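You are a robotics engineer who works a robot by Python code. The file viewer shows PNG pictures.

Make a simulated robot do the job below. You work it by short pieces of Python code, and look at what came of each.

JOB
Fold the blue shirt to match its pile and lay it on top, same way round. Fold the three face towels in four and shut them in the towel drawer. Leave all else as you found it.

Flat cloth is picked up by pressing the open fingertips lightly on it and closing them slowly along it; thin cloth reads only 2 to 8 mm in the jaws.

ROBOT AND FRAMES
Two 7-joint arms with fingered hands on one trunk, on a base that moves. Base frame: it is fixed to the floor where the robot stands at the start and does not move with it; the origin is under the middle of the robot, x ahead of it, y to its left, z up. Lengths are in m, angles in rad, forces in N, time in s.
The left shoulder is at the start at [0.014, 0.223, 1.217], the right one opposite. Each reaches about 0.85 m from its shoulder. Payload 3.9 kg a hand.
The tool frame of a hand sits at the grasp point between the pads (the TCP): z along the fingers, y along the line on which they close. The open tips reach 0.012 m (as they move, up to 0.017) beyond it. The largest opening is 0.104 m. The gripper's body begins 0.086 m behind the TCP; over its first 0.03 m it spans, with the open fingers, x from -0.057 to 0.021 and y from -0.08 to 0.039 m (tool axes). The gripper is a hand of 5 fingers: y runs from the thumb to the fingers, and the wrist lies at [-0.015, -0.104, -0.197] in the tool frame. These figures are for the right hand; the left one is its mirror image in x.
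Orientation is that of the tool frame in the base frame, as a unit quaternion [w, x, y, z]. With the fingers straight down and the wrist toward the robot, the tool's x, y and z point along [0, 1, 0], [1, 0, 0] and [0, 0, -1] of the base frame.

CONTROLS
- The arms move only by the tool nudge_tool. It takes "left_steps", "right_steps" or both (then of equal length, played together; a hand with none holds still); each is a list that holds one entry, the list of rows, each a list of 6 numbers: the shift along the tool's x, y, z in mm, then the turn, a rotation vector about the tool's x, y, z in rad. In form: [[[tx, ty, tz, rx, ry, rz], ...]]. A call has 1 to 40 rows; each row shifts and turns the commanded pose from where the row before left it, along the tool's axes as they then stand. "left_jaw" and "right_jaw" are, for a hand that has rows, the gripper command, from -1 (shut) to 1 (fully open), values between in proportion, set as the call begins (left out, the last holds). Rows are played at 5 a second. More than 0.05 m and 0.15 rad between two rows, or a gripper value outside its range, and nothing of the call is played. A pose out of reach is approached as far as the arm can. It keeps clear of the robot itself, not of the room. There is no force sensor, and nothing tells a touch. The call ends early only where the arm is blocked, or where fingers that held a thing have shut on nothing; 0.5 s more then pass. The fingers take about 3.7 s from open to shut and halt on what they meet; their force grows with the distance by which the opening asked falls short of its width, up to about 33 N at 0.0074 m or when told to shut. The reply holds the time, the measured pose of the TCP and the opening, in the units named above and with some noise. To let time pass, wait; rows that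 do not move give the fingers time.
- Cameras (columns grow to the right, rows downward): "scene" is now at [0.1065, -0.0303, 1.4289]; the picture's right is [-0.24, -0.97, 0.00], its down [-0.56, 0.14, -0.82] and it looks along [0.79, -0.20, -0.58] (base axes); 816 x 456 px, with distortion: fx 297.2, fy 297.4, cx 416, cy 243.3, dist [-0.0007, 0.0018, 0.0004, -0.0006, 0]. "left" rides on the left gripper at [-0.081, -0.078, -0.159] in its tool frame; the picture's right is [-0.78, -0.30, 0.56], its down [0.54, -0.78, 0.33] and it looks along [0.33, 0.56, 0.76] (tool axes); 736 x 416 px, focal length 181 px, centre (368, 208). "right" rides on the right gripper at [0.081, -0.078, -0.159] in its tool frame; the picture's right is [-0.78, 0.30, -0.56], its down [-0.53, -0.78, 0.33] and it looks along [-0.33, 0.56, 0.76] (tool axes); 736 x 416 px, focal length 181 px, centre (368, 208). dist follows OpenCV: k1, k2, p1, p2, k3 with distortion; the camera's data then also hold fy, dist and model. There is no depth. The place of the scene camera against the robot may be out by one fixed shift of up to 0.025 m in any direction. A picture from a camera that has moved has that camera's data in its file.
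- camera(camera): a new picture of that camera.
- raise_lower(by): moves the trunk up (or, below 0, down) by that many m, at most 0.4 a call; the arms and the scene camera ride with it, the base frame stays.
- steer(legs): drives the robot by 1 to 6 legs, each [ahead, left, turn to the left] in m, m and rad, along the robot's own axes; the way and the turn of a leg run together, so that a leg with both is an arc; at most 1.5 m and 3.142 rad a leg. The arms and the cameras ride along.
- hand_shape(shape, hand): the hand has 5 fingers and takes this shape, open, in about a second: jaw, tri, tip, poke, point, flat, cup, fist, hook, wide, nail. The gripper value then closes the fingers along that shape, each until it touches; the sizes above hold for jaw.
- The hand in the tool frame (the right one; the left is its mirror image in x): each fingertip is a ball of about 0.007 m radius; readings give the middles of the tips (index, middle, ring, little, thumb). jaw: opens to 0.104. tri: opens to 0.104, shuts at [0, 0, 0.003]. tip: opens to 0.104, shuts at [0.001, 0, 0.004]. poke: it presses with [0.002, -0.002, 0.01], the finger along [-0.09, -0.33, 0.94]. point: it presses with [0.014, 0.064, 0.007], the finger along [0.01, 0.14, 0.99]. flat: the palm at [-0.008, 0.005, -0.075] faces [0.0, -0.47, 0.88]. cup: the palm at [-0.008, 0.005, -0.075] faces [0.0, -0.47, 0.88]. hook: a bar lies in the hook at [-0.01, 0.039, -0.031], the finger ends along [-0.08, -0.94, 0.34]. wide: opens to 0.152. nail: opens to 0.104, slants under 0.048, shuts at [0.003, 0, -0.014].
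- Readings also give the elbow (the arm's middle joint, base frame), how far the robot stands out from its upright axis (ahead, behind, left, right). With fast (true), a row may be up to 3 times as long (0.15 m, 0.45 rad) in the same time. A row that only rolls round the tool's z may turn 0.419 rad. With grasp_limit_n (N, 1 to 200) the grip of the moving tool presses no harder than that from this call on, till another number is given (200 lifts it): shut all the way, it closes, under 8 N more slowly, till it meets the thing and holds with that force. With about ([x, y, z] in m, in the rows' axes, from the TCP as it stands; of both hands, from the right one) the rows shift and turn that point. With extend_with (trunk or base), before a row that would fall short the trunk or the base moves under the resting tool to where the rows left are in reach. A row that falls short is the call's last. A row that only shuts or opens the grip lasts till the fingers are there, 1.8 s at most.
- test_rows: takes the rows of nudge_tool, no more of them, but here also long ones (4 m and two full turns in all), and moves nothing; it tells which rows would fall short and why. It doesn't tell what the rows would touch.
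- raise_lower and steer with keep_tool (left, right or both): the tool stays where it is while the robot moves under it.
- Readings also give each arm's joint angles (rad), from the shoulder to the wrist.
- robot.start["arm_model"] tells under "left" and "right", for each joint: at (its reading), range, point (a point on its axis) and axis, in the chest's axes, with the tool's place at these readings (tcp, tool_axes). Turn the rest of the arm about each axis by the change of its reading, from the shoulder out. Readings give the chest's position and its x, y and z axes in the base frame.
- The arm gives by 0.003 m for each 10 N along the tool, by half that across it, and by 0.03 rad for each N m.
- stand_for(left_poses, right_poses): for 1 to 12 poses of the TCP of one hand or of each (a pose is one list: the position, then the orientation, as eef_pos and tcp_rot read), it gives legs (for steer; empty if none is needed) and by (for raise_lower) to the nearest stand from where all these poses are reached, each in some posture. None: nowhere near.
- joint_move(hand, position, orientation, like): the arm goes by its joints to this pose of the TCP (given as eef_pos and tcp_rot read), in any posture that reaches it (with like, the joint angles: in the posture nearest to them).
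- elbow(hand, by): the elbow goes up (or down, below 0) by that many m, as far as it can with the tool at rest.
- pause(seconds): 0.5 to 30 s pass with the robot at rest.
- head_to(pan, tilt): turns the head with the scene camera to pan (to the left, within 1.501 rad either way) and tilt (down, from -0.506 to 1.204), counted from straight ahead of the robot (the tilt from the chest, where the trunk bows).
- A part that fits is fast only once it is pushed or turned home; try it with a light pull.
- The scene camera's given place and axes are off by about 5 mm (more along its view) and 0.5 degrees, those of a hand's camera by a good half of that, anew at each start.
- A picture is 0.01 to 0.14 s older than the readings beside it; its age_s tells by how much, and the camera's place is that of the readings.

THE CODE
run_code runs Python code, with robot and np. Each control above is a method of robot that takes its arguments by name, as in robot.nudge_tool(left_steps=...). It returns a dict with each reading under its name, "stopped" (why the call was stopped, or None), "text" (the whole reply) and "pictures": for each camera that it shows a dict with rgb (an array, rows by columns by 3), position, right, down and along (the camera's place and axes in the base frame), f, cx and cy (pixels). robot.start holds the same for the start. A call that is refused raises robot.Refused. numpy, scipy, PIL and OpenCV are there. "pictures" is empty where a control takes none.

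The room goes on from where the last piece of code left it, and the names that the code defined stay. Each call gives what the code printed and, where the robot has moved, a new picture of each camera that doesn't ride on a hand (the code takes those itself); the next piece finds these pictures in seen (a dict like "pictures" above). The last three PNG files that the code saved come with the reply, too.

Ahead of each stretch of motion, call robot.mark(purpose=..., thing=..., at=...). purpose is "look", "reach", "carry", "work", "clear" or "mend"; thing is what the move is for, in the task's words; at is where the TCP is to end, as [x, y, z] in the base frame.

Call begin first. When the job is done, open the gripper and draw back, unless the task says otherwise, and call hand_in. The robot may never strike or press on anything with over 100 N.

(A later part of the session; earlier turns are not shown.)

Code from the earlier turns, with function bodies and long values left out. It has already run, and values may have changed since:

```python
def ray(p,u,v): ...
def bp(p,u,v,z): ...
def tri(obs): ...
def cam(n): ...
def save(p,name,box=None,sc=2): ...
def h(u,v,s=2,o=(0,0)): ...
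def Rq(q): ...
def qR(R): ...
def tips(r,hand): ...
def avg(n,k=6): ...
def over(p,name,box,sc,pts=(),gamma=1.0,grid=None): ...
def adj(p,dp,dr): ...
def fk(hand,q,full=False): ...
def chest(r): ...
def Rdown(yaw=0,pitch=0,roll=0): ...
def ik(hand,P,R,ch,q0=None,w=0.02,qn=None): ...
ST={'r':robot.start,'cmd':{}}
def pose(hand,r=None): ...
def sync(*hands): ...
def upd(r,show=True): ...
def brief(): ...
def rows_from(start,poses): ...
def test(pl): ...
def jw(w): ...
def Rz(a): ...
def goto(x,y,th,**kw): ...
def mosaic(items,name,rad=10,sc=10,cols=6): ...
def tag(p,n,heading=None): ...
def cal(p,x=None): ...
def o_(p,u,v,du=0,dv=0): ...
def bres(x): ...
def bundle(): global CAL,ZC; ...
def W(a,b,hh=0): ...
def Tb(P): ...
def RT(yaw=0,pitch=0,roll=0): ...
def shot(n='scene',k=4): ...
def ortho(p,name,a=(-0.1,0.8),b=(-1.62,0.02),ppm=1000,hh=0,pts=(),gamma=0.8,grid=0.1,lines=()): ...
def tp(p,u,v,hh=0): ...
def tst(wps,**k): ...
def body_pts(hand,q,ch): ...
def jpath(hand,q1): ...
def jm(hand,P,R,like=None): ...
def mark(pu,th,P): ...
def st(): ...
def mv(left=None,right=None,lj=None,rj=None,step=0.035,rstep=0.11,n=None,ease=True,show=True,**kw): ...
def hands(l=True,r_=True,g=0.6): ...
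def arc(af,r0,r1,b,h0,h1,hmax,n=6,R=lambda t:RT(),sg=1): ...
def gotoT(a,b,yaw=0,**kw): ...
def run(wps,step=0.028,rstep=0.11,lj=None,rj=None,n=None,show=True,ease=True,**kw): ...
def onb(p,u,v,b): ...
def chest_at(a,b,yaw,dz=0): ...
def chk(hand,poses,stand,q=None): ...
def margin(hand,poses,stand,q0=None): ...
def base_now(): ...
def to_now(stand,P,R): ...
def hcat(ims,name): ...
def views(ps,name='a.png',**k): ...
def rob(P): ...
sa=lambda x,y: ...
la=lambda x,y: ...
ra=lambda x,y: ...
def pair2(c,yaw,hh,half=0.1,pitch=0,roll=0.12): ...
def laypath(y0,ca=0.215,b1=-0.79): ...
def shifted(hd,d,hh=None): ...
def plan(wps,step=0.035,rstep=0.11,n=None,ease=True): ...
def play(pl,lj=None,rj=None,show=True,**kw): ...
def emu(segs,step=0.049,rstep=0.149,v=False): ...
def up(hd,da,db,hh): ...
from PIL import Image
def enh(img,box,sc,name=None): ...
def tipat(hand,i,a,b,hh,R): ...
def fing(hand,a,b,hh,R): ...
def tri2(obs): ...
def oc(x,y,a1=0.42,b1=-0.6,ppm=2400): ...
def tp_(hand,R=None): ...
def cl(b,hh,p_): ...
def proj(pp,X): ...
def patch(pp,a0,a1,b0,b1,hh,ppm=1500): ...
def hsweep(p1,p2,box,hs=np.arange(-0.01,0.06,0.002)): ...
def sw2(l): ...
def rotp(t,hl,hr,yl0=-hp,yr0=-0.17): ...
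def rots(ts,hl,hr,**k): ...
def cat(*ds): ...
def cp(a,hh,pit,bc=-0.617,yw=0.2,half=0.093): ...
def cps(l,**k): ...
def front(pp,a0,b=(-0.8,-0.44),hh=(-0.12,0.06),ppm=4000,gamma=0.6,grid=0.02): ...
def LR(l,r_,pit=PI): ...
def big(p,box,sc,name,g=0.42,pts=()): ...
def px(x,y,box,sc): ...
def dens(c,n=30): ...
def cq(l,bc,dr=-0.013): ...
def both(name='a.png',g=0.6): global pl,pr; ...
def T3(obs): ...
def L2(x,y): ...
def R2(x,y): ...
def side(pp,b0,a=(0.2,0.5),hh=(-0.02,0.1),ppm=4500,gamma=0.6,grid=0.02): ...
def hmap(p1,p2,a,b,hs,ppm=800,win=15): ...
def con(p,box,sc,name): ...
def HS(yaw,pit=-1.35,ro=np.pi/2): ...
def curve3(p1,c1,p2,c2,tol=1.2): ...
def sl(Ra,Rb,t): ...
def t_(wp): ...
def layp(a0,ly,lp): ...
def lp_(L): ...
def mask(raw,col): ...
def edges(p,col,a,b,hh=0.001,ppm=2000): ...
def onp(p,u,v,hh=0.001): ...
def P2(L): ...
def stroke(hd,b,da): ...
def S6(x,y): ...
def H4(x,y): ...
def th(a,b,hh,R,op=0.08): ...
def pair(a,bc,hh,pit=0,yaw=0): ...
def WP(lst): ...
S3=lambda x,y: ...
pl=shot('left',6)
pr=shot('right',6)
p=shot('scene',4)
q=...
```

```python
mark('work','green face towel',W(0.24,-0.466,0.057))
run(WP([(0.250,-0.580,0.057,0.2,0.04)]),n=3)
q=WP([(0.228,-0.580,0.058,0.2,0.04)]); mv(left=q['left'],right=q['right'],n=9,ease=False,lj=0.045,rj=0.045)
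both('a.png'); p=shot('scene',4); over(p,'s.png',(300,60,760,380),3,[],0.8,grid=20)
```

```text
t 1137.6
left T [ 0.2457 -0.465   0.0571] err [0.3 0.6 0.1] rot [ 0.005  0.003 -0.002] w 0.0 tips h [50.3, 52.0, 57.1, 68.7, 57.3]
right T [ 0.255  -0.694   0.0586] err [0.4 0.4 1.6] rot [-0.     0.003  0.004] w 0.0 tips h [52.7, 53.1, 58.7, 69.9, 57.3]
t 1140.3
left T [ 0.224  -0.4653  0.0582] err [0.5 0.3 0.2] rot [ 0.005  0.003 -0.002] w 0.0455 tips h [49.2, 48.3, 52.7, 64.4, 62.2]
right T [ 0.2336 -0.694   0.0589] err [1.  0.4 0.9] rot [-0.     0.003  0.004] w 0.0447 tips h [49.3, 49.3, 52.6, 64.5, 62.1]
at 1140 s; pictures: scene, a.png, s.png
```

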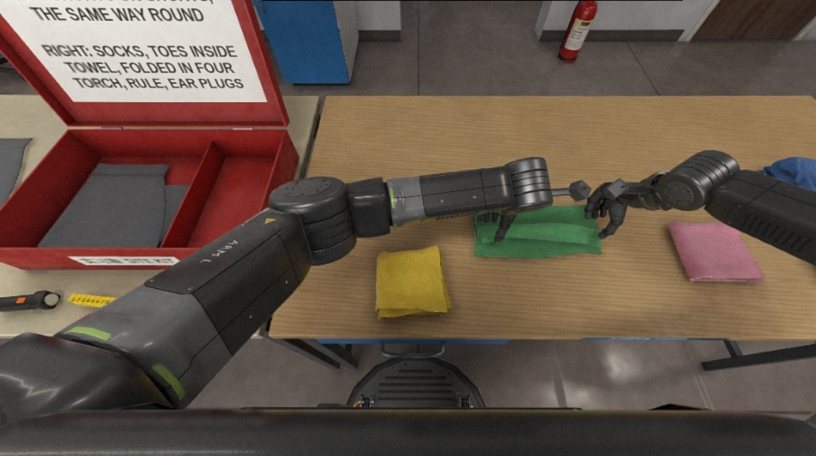

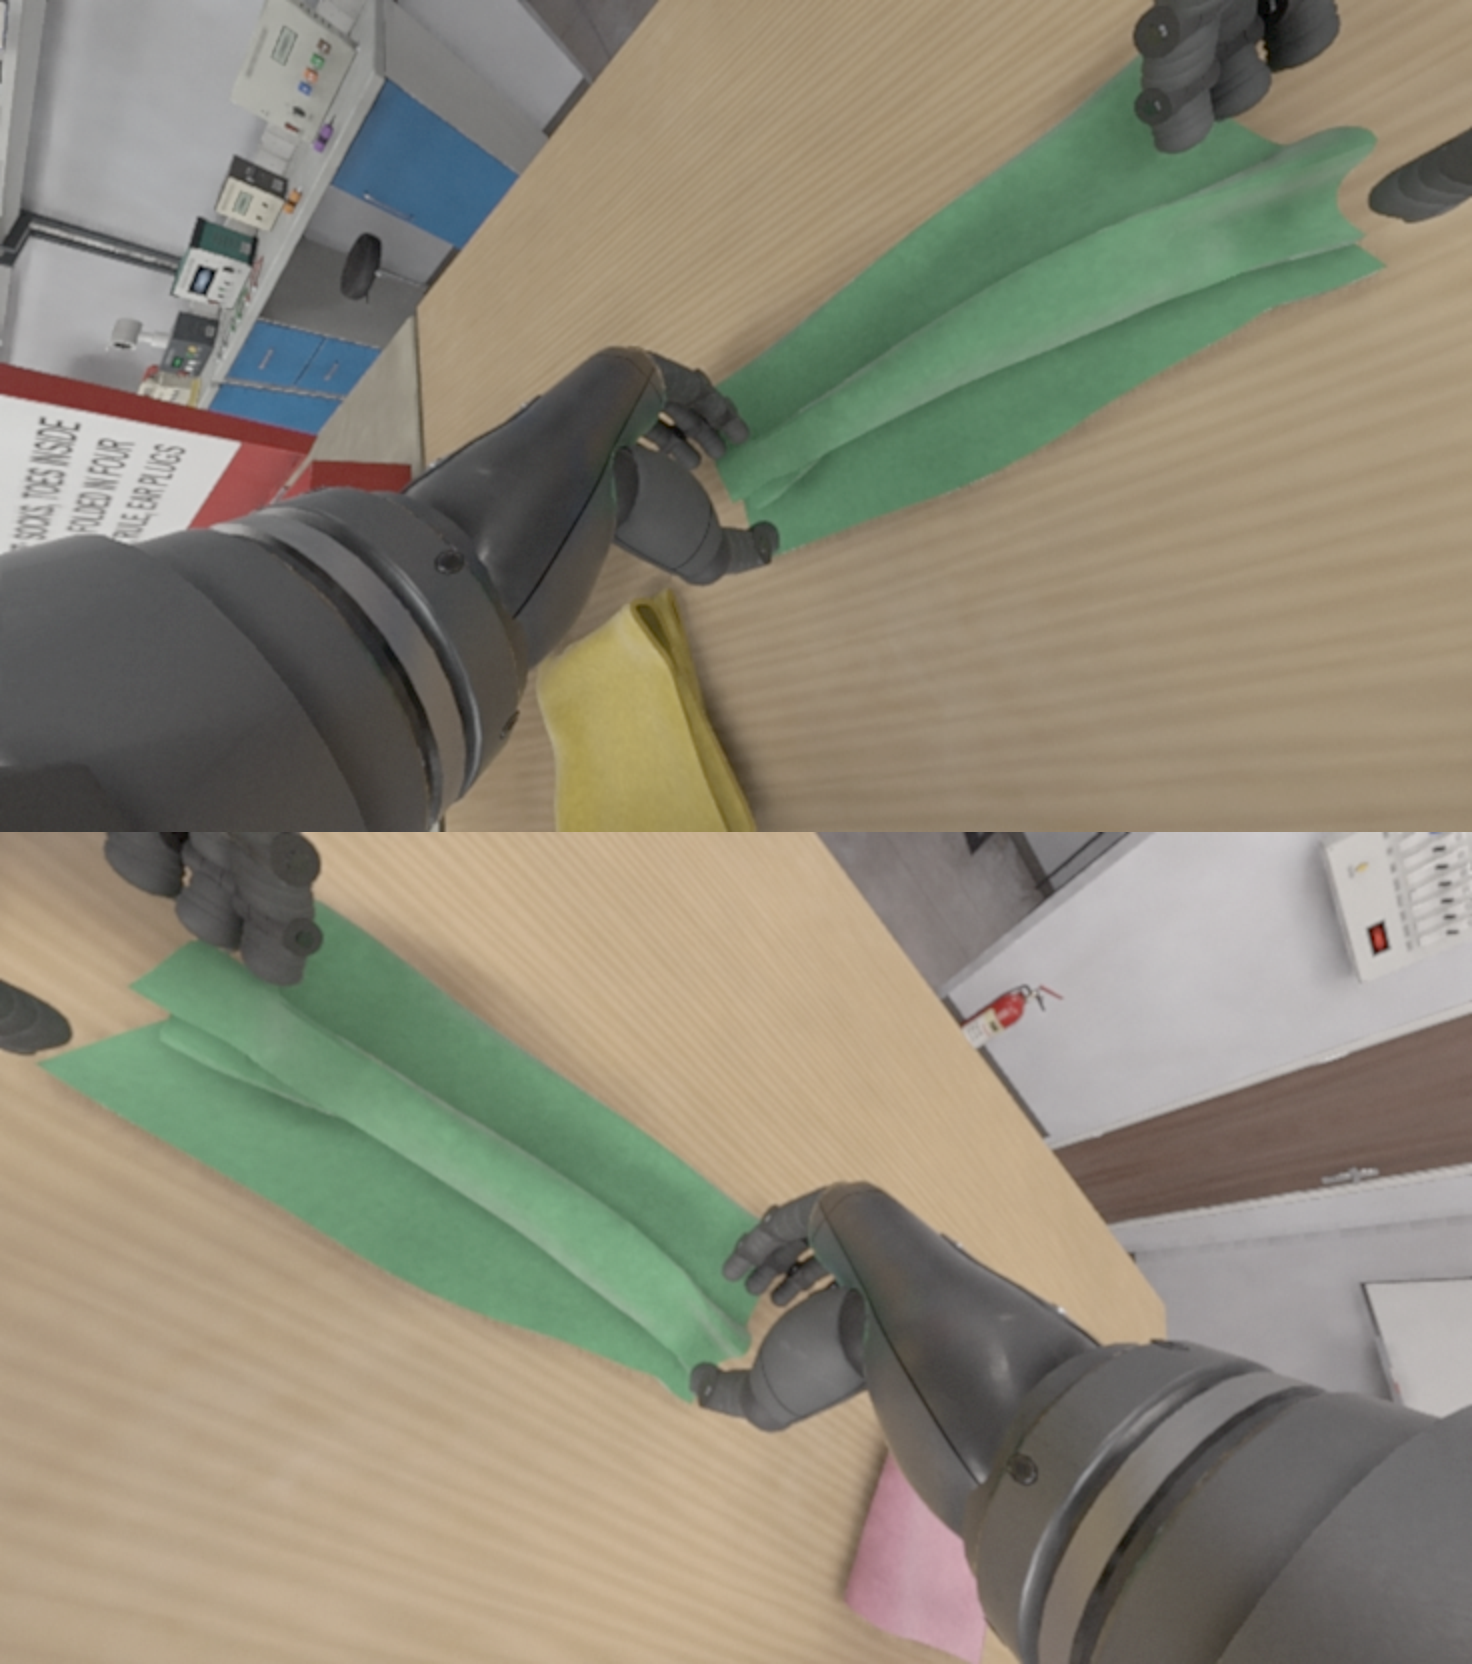

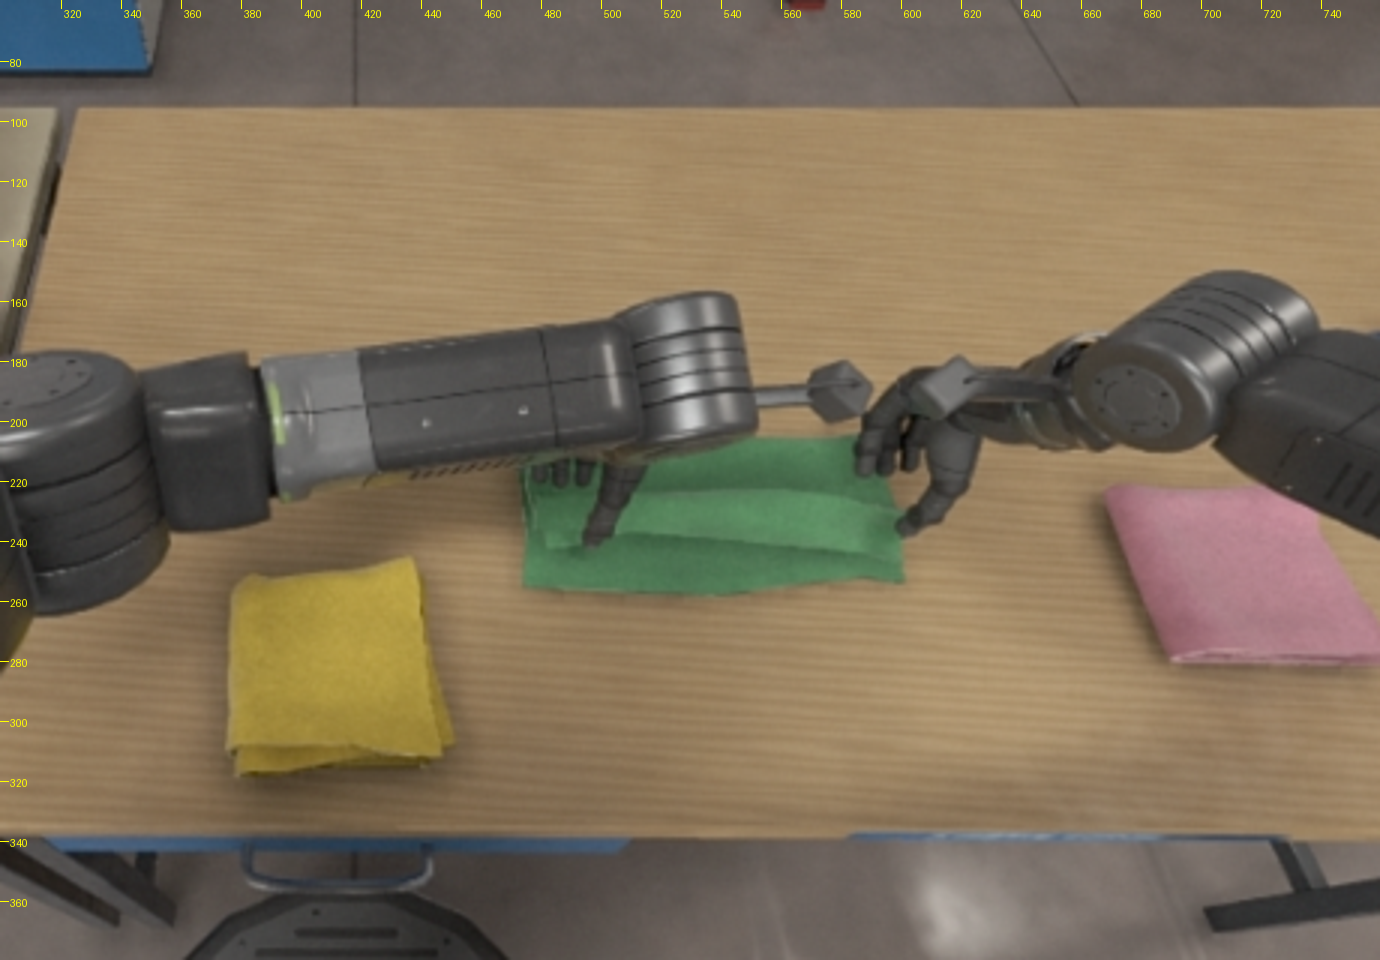

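```python
pl=shot('left',6); pr=shot('right',6); p=shot('scene',8)
A=over(pr,None,(0,20,240,200),6,[],0.8,grid=10); B=over(pl,None,(520,10,730,190),6,[],0.8,grid=10)
A.save('r.png'); B.save('l.png')
M=Image.new('RGB',(1500,1300))
M.paste(over(p,None,(460,190,610,270),10,[],0.8,grid=10),(0,0)); M.paste(over(pl,None,(340,190,440,290),5,[],0.8,grid=10),(0,800)); M.paste(over(pr,None,(300,190,400,290),5,[],0.8,grid=10),(600,800)); M.save('s.png')
```

```text
at 1140 s; pictures: r.png, l.png, s.png
```

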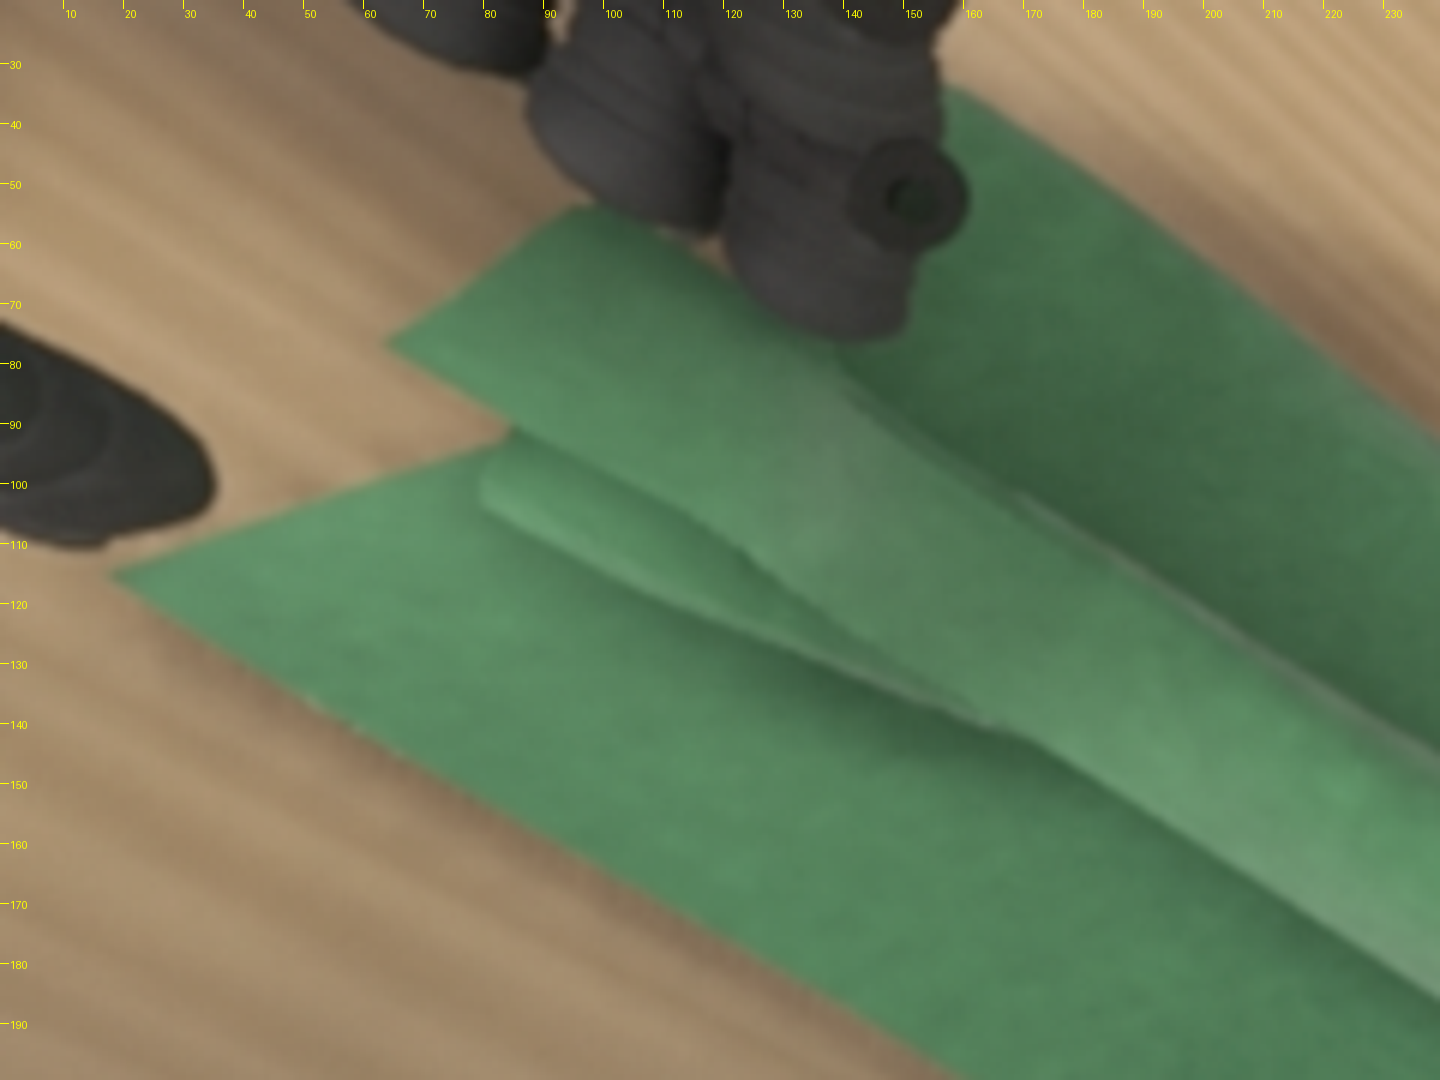

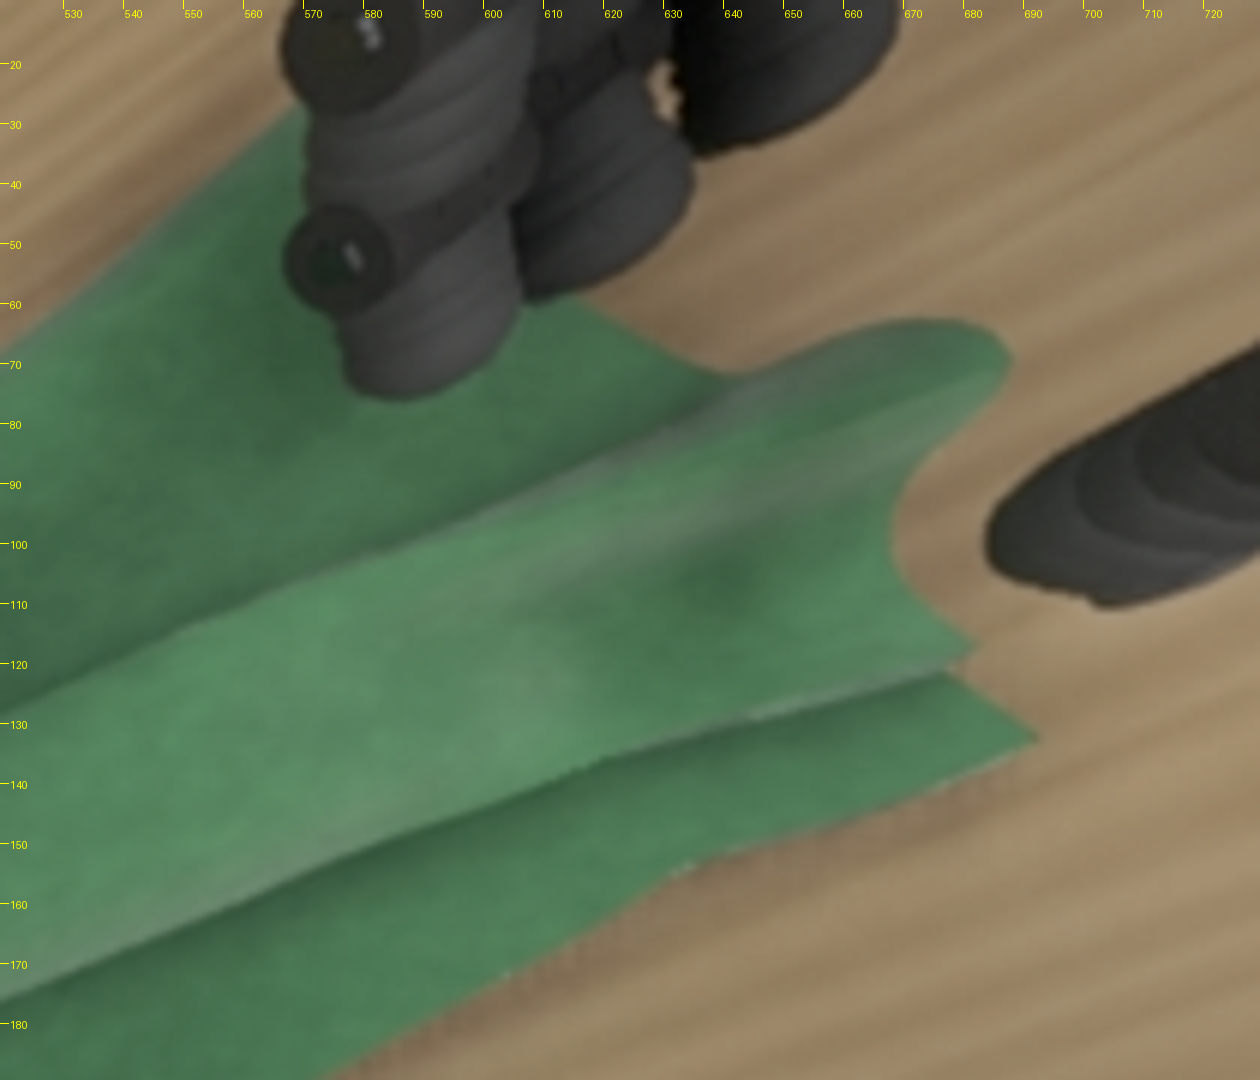

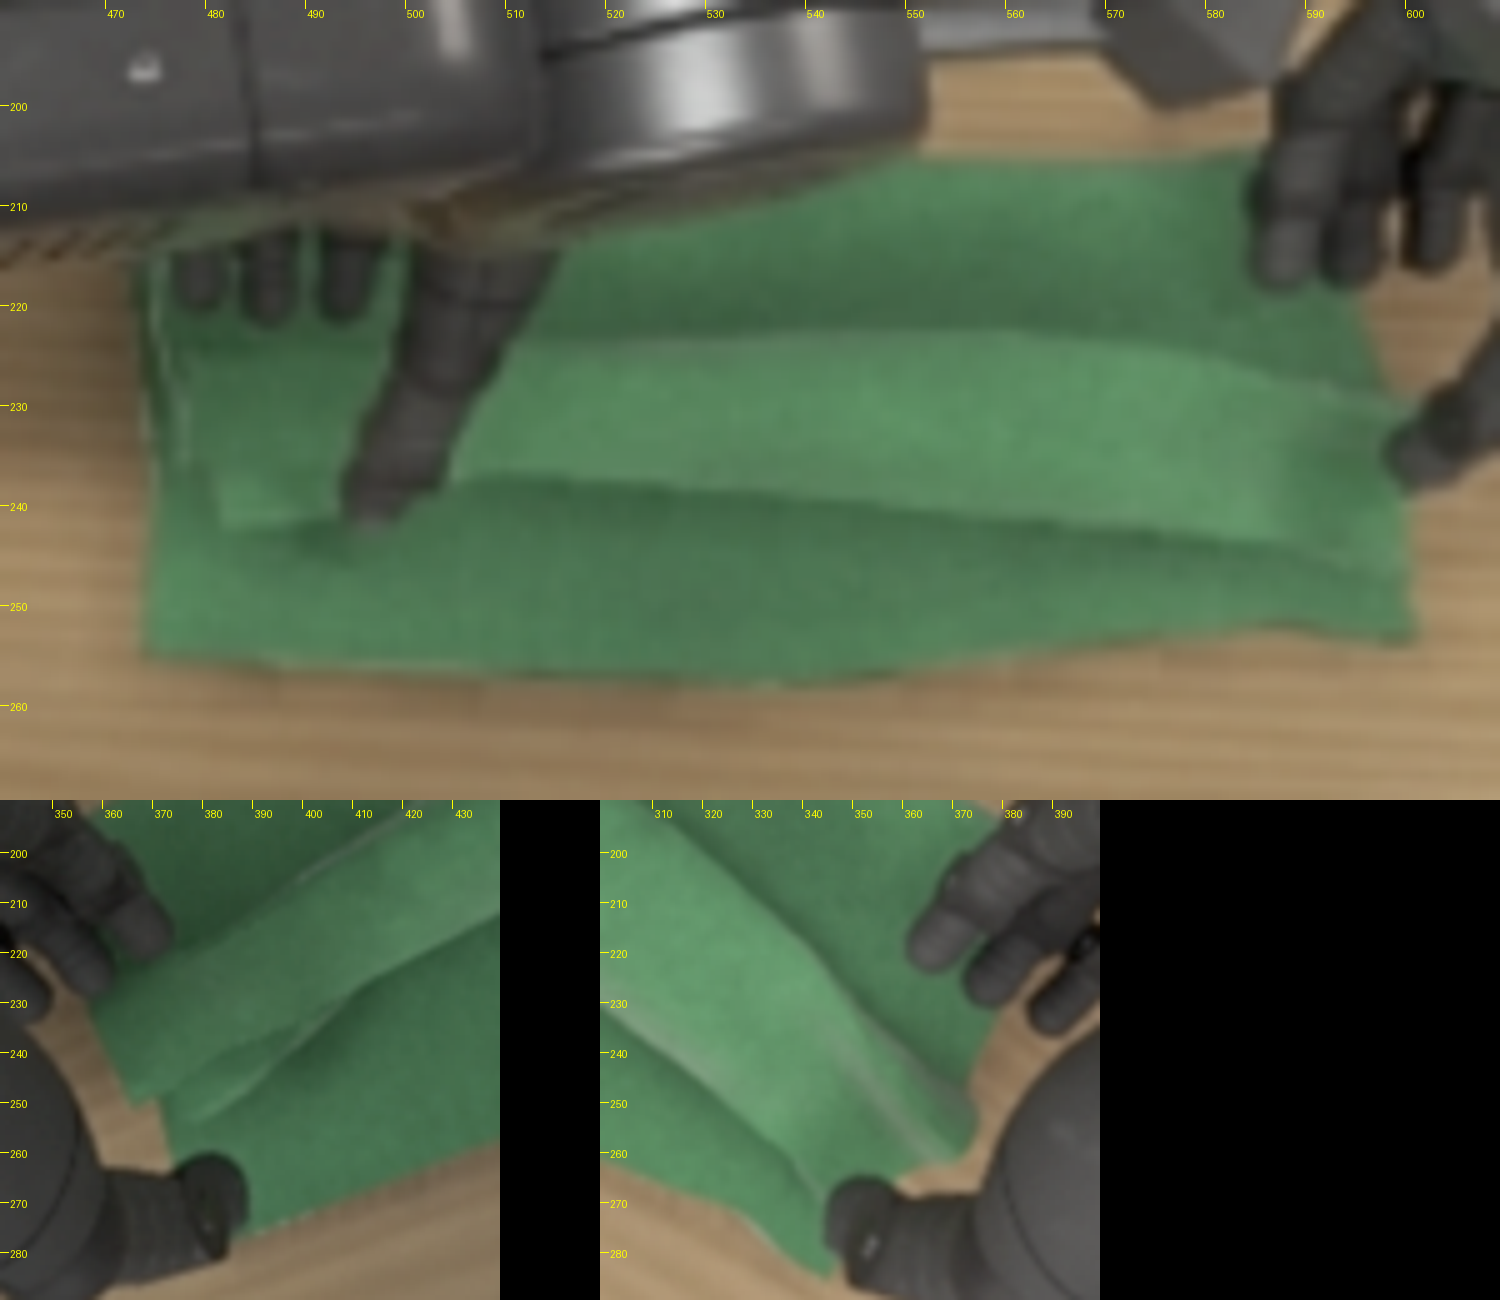

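```python
print('left corner',T3([(pr,63,76.5),(pl,366,250.5),(p,477.5,236.5)]))
print('left near bend',T3([(pr,79,103),(pl,378,254),(p,481.5,242)]))
print('left far bend',T3([(pr,96,54),(pl,357,230)]))
print('junction',T3([(pr,168,141),(pl,409,228)]))
print('right corner',T3([(pl,682,117),(p,600,247.5)]))
print('right crest',T3([(pl,686,66),(pr,374,256)]))
cR=[(63,76.5),(110,103),(140,123),(168,141),(200,162),(240,186),(270,206),(300,231),(320,245),(337,260),(345,273)]
print(curve3(p,[(510,237),(530,238),(550,240),(570,242),(585,243.5)],pr,cR))
cC=[(96,54),(140,85),(170,104),(200,123),(240,150),(280,176),(310,195),(340,220),(352,237),(374,252)]
print(curve3(p,[(515,224),(530,223.3),(550,222.5),(570,223.5),(585,227)],pr,cC))
ortho(pl,'l.png',a=(0.14,0.38),b=(-0.78,-0.38),ppm=3500,hh=0.008,grid=0.02);ortho(pr,'r.png',a=(0.14,0.38),b=(-0.78,-0.38),ppm=3500,hh=0.008,grid=0.02);
```

```text
left corner (array([ 0.223, -0.435,  0.02 ]), [[2.4, -0.5], [-0.1, 0.9], [0.1, 0.1]])
left near bend (array([ 0.214, -0.445,  0.011]), [[1.3, -0.9], [0.1, 0.6], [0.1, 0.1]])
left far bend (array([ 0.248, -0.443,  0.035]), [[1.3, -2.3], [1.0, 1.2]])
junction (array([ 0.225, -0.497,  0.009]), [[0.6, -0.8], [0.4, 0.6]])
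right corner (array([ 0.203, -0.722,  0.007]), [[-3.4, 2.1], [0.8, -0.3]])
right crest (array([ 0.229, -0.718,  0.044]), [[-2.2, -1.8], [-0.7, 1.3]])
[((510, 237), [0.222, -0.51, 0.02], 0.0), ((530, 238), [0.223, -0.559, 0.014], 0.1), ((550, 240), [0.221, -0.607, 0.008], 0.3), ((570, 242), [0.216, -0.653, 0.008], 0.0), ((585, 243.5), [0.211, -0.686, 0.01], 0.1)]
[((515, 224), [0.245, -0.519, 0.04], 0.1), ((530, 223.3), [0.244, -0.552, 0.046], 0.2), ((550, 222.5), [0.245, -0.597, 0.048], 0.0), ((570, 223.5), [0.245, -0.644, 0.044], 0.5), ((585, 227), [0.239, -0.68, 0.038], 0.2)]
at 1140 s; pictures: l.png, r.png
```

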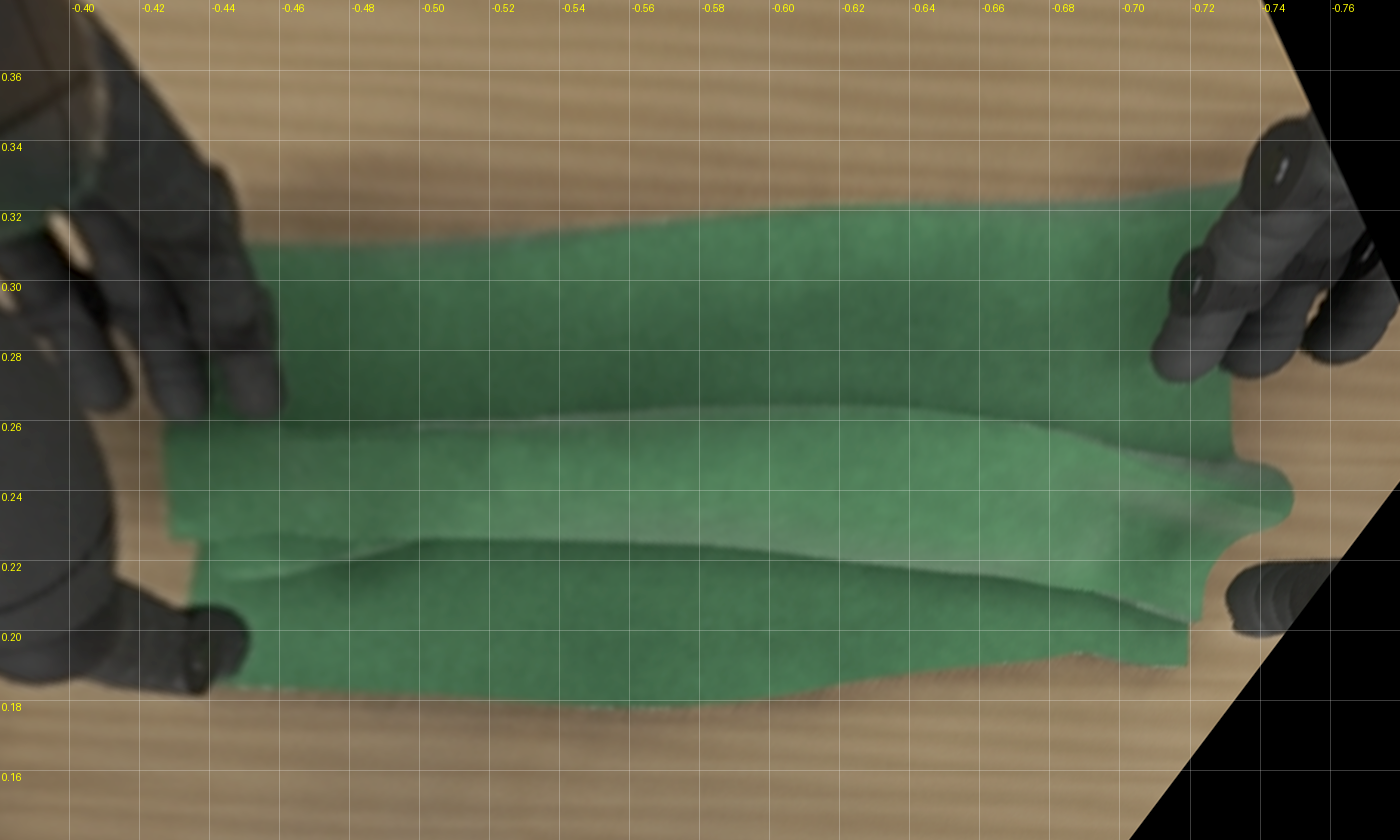

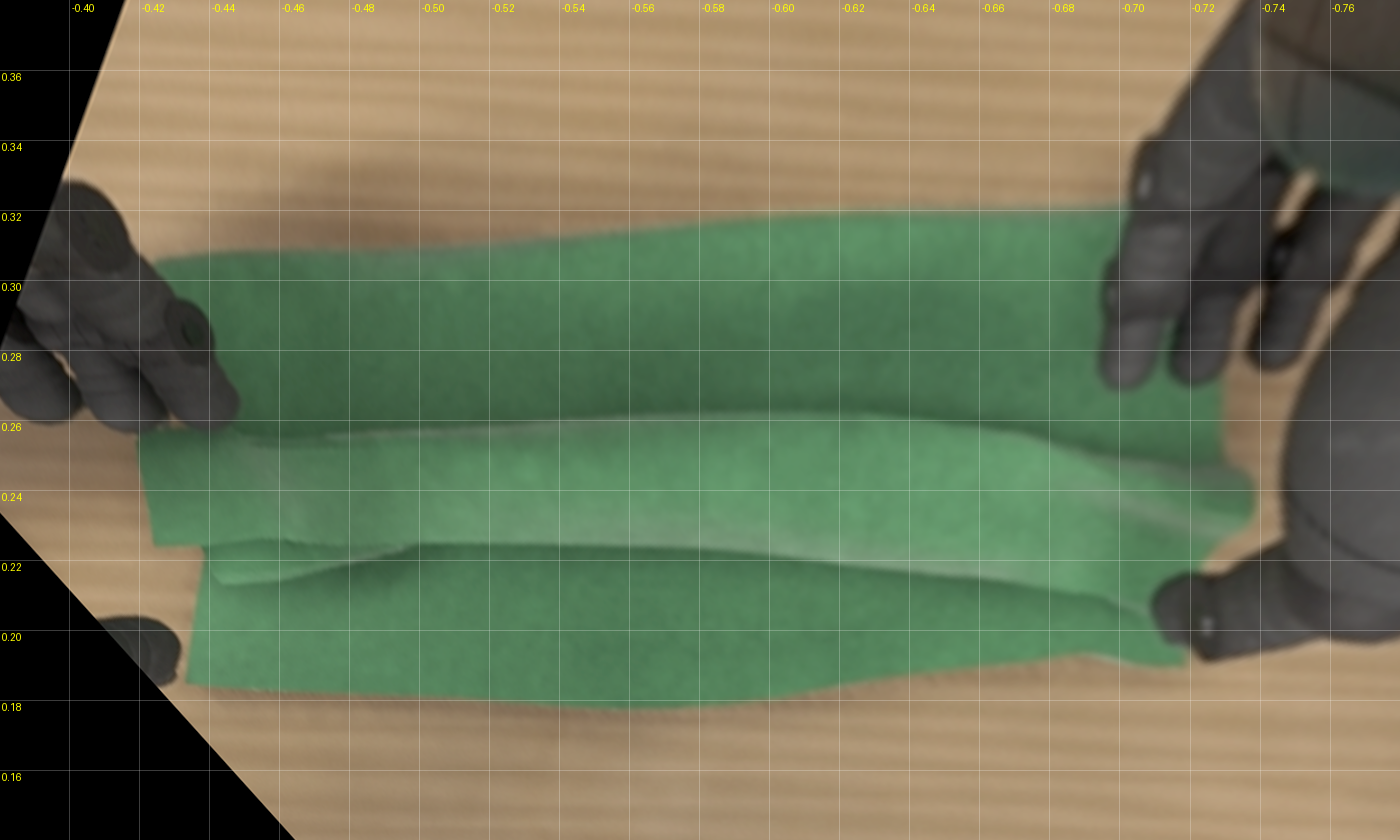

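```python
mark('mend','green face towel',W(0.261,-0.478,0.009))
Rs_=lambda pit: RT(0.03,pit)
wp={'left':[(W(0.245,-0.475,0.044),Rs_(0.05)),(W(0.253,-0.478,0.024),Rs_(0.0)),(W(0.261,-0.478,0.0088),Rs_(-0.005))],
    'right':[(W(0.238,-0.690,0.044),Rs_(0.05)),(W(0.240,-0.688,0.024),Rs_(-0.01)),(W(0.246,-0.688,0.0088),Rs_(-0.02))]}
run(wp,lj=0.034,rj=0.034,n=9)
print([np.round(Tb(t),4) for t in tips(ST['r'],'left')]); print([np.round(Tb(t),4) for t in tips(ST['r'],'right')])
both('a.png'); p=shot('scene',4); over(p,'s.png',(440,150,660,290),6,[],0.8,grid=20)
```

```text
t 1142.6
left T [ 0.2583 -0.4792  0.0151] err [-2.7 -1.2  6.3] rot [ 0.002  0.004 -0.004] w 0.0361 tips h [11.0, 12.2, 15.7, 26.5, 12.1]
right T [ 0.2452 -0.6874  0.0137] err [-0.8  0.6  4.9] rot [ 0.    -0.003  0.001] w 0.0341 tips h [10.2, 11.2, 14.5, 26.4, 9.4]
[array([ 0.2822, -0.485 ,  0.011 ]), array([ 0.2808, -0.4669,  0.0122]), array([ 0.2815, -0.4503,  0.0157]), array([ 0.2828, -0.4358,  0.0265]), array([ 0.2309, -0.4791,  0.0121])]
[array([ 0.2688, -0.6806,  0.0102]), array([ 0.2683, -0.6982,  0.0112]), array([ 0.2718, -0.7141,  0.0145]), array([ 0.2732, -0.7297,  0.0264]), array([ 0.2195, -0.6881,  0.0094])]
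at 1143 s; pictures: scene, a.png, s.png
```

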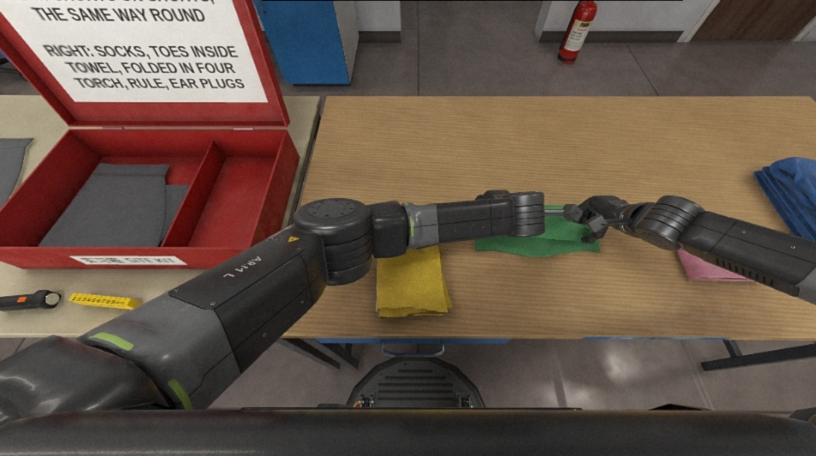

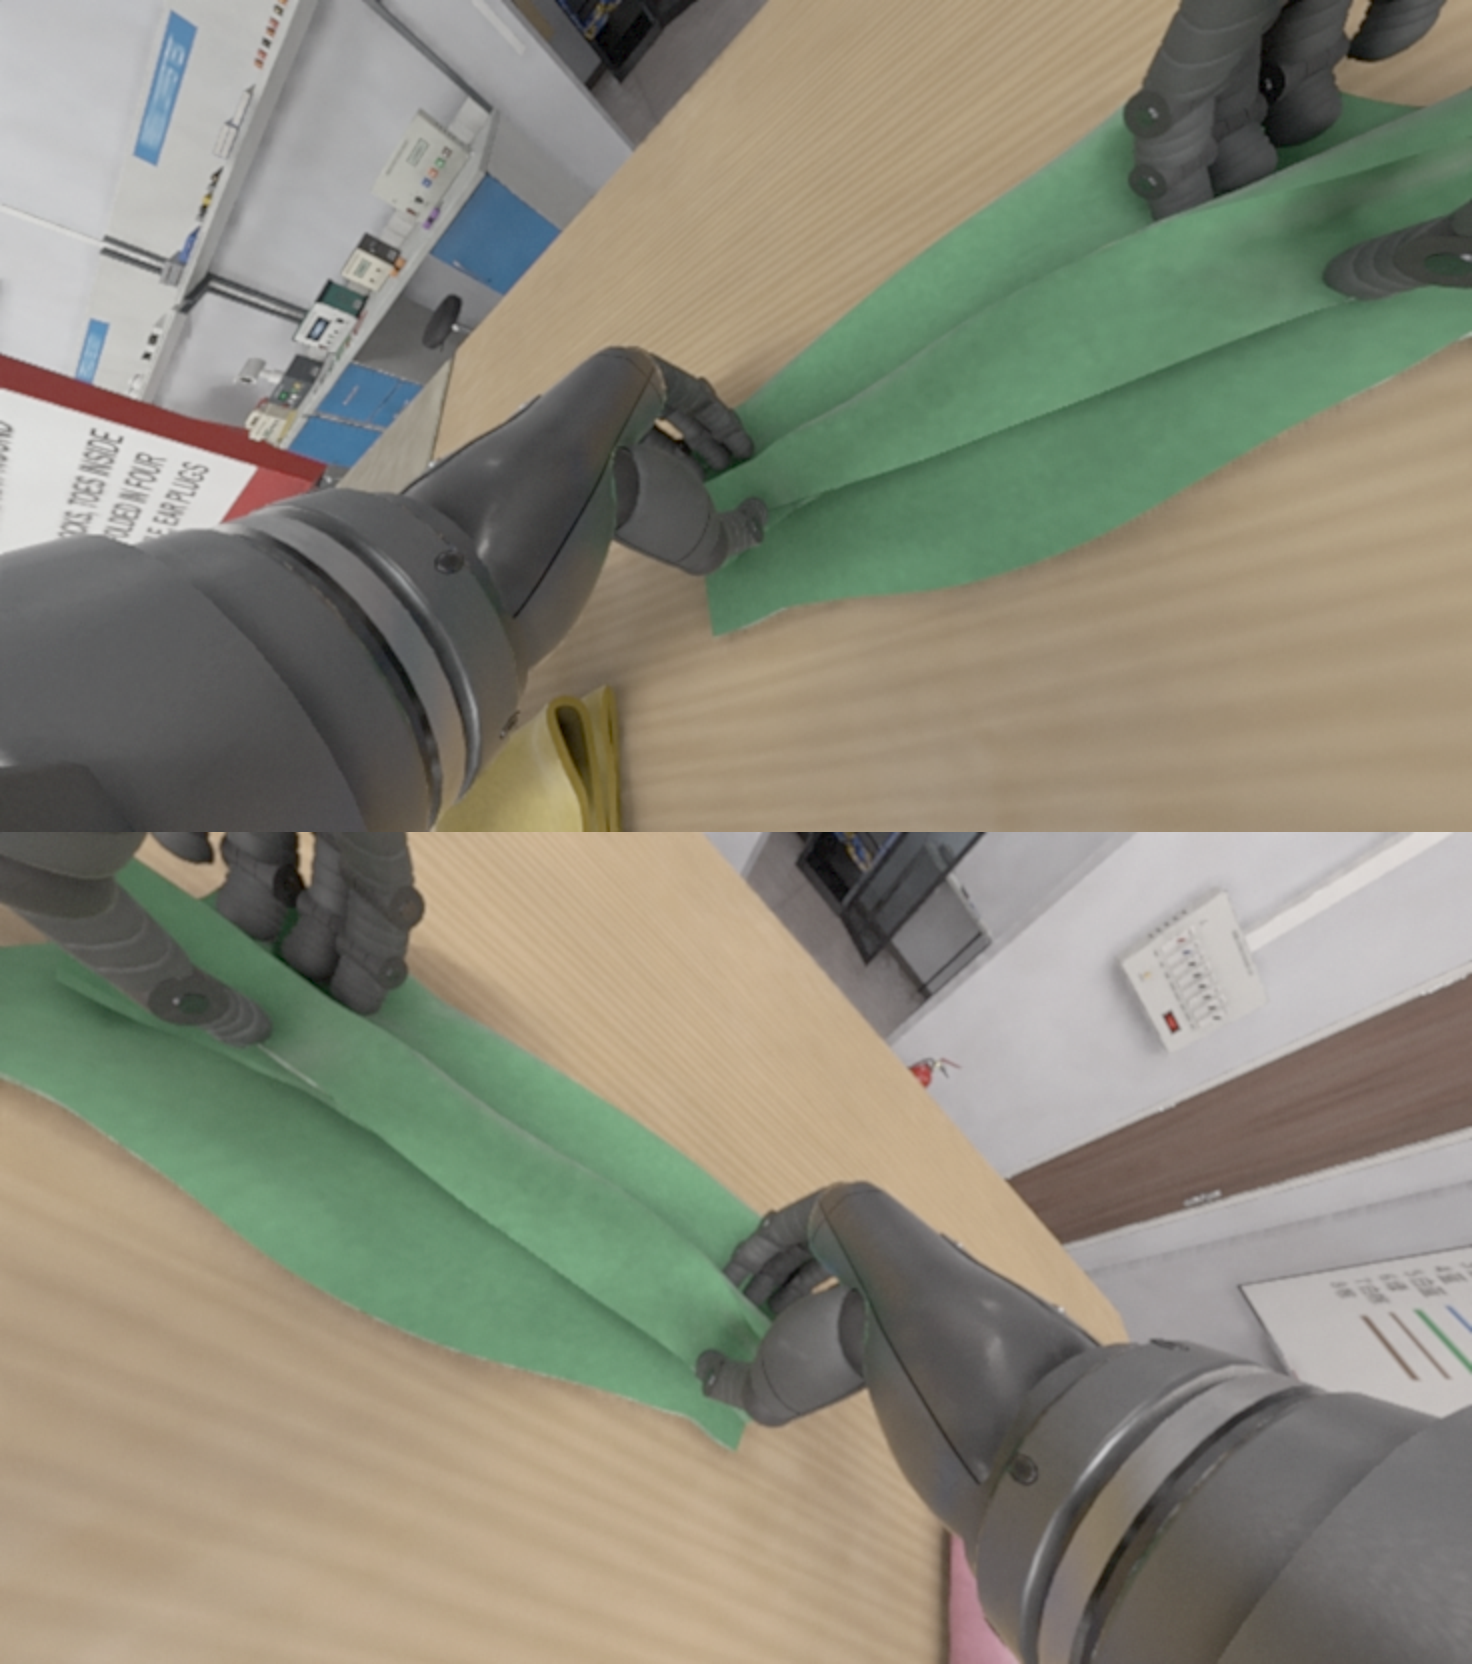

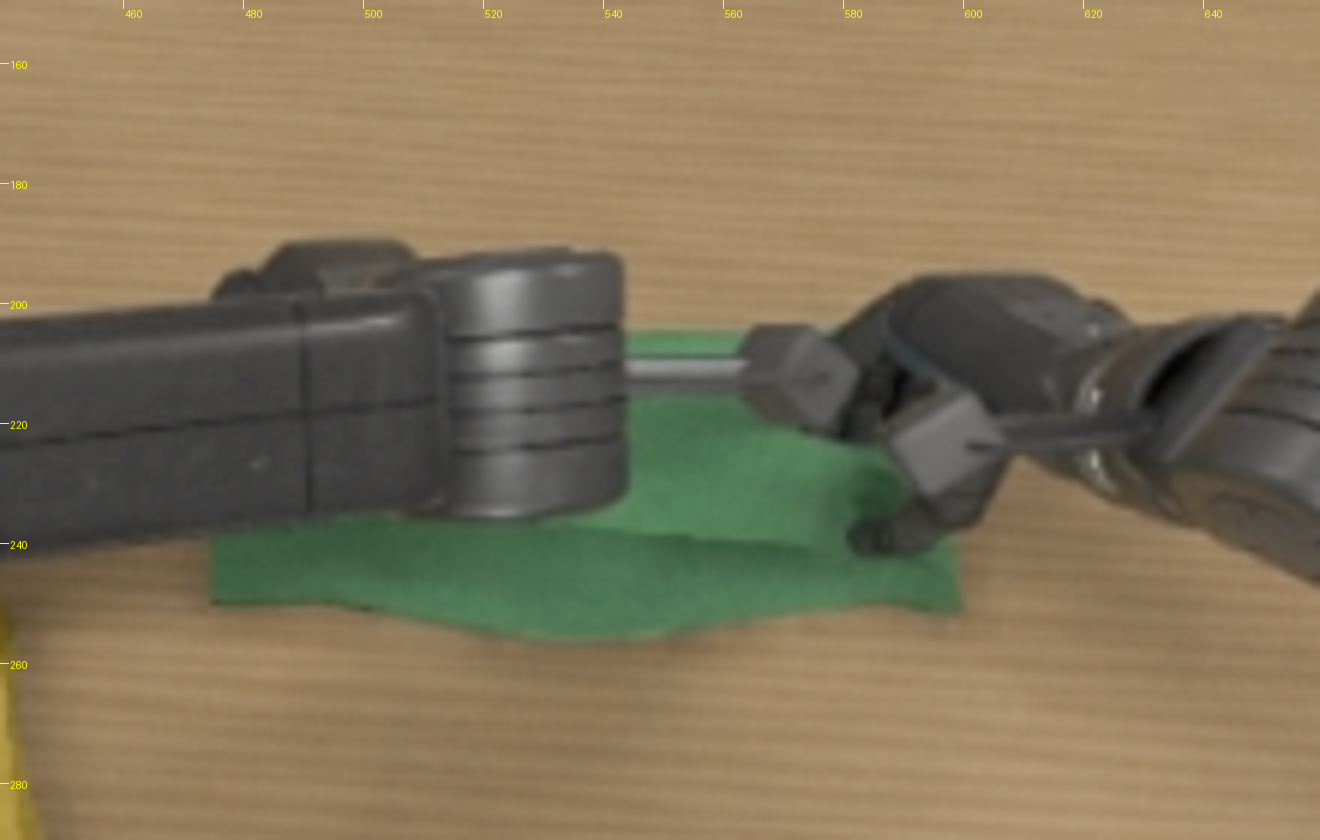

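```python
mv(left=[(W(0.257,-0.479,0.0122),Rs_(-0.01))],right=[(W(0.246,-0.688,0.0112),Rs_(-0.02))],n=2,show=False)
mv(left=[(W(0.254,-0.479,0.0118),Rs_(-0.015))],right=[(W(0.246,-0.688,0.0112),Rs_(-0.02))],n=6,ease=False,lj=0.066,rj=0.056)
print([np.round(Tb(t),4) for t in tips(ST['r'],'left')]); print([np.round(Tb(t),4) for t in tips(ST['r'],'right')])
both('a.png'); p=shot('scene',4); over(p,'s.png',(440,150,660,290),6,[],0.8,grid=20)
```

```text
t 1145.8
left T [ 0.2537 -0.4792  0.013 ] err [-0.3 -0.2  1.2] rot [ 0.003 -0.008 -0.   ] w 0.045 tips h [9.2, 11.3, 14.2, 26.0, 10.3]
right T [ 0.2471 -0.6872  0.0132] err [1.1 0.8 2. ] rot [-0.001 -0.001  0.001] w 0.0278 tips h [11.4, 10.5, 14.6, 24.9, 12.5]
[array([ 0.2842, -0.4843,  0.0092]), array([ 0.2854, -0.4667,  0.0113]), array([ 0.2826, -0.4508,  0.0142]), array([ 0.2845, -0.4353,  0.026 ]), array([ 0.231 , -0.4815,  0.0103])]
[array([ 0.2661, -0.6806,  0.0114]), array([ 0.2704, -0.698 ,  0.0105]), array([ 0.2676, -0.7138,  0.0146]), array([ 0.2702, -0.7297,  0.0249]), array([ 0.2338, -0.6865,  0.0125])]
at 1146 s; pictures: scene, a.png, s.png
```

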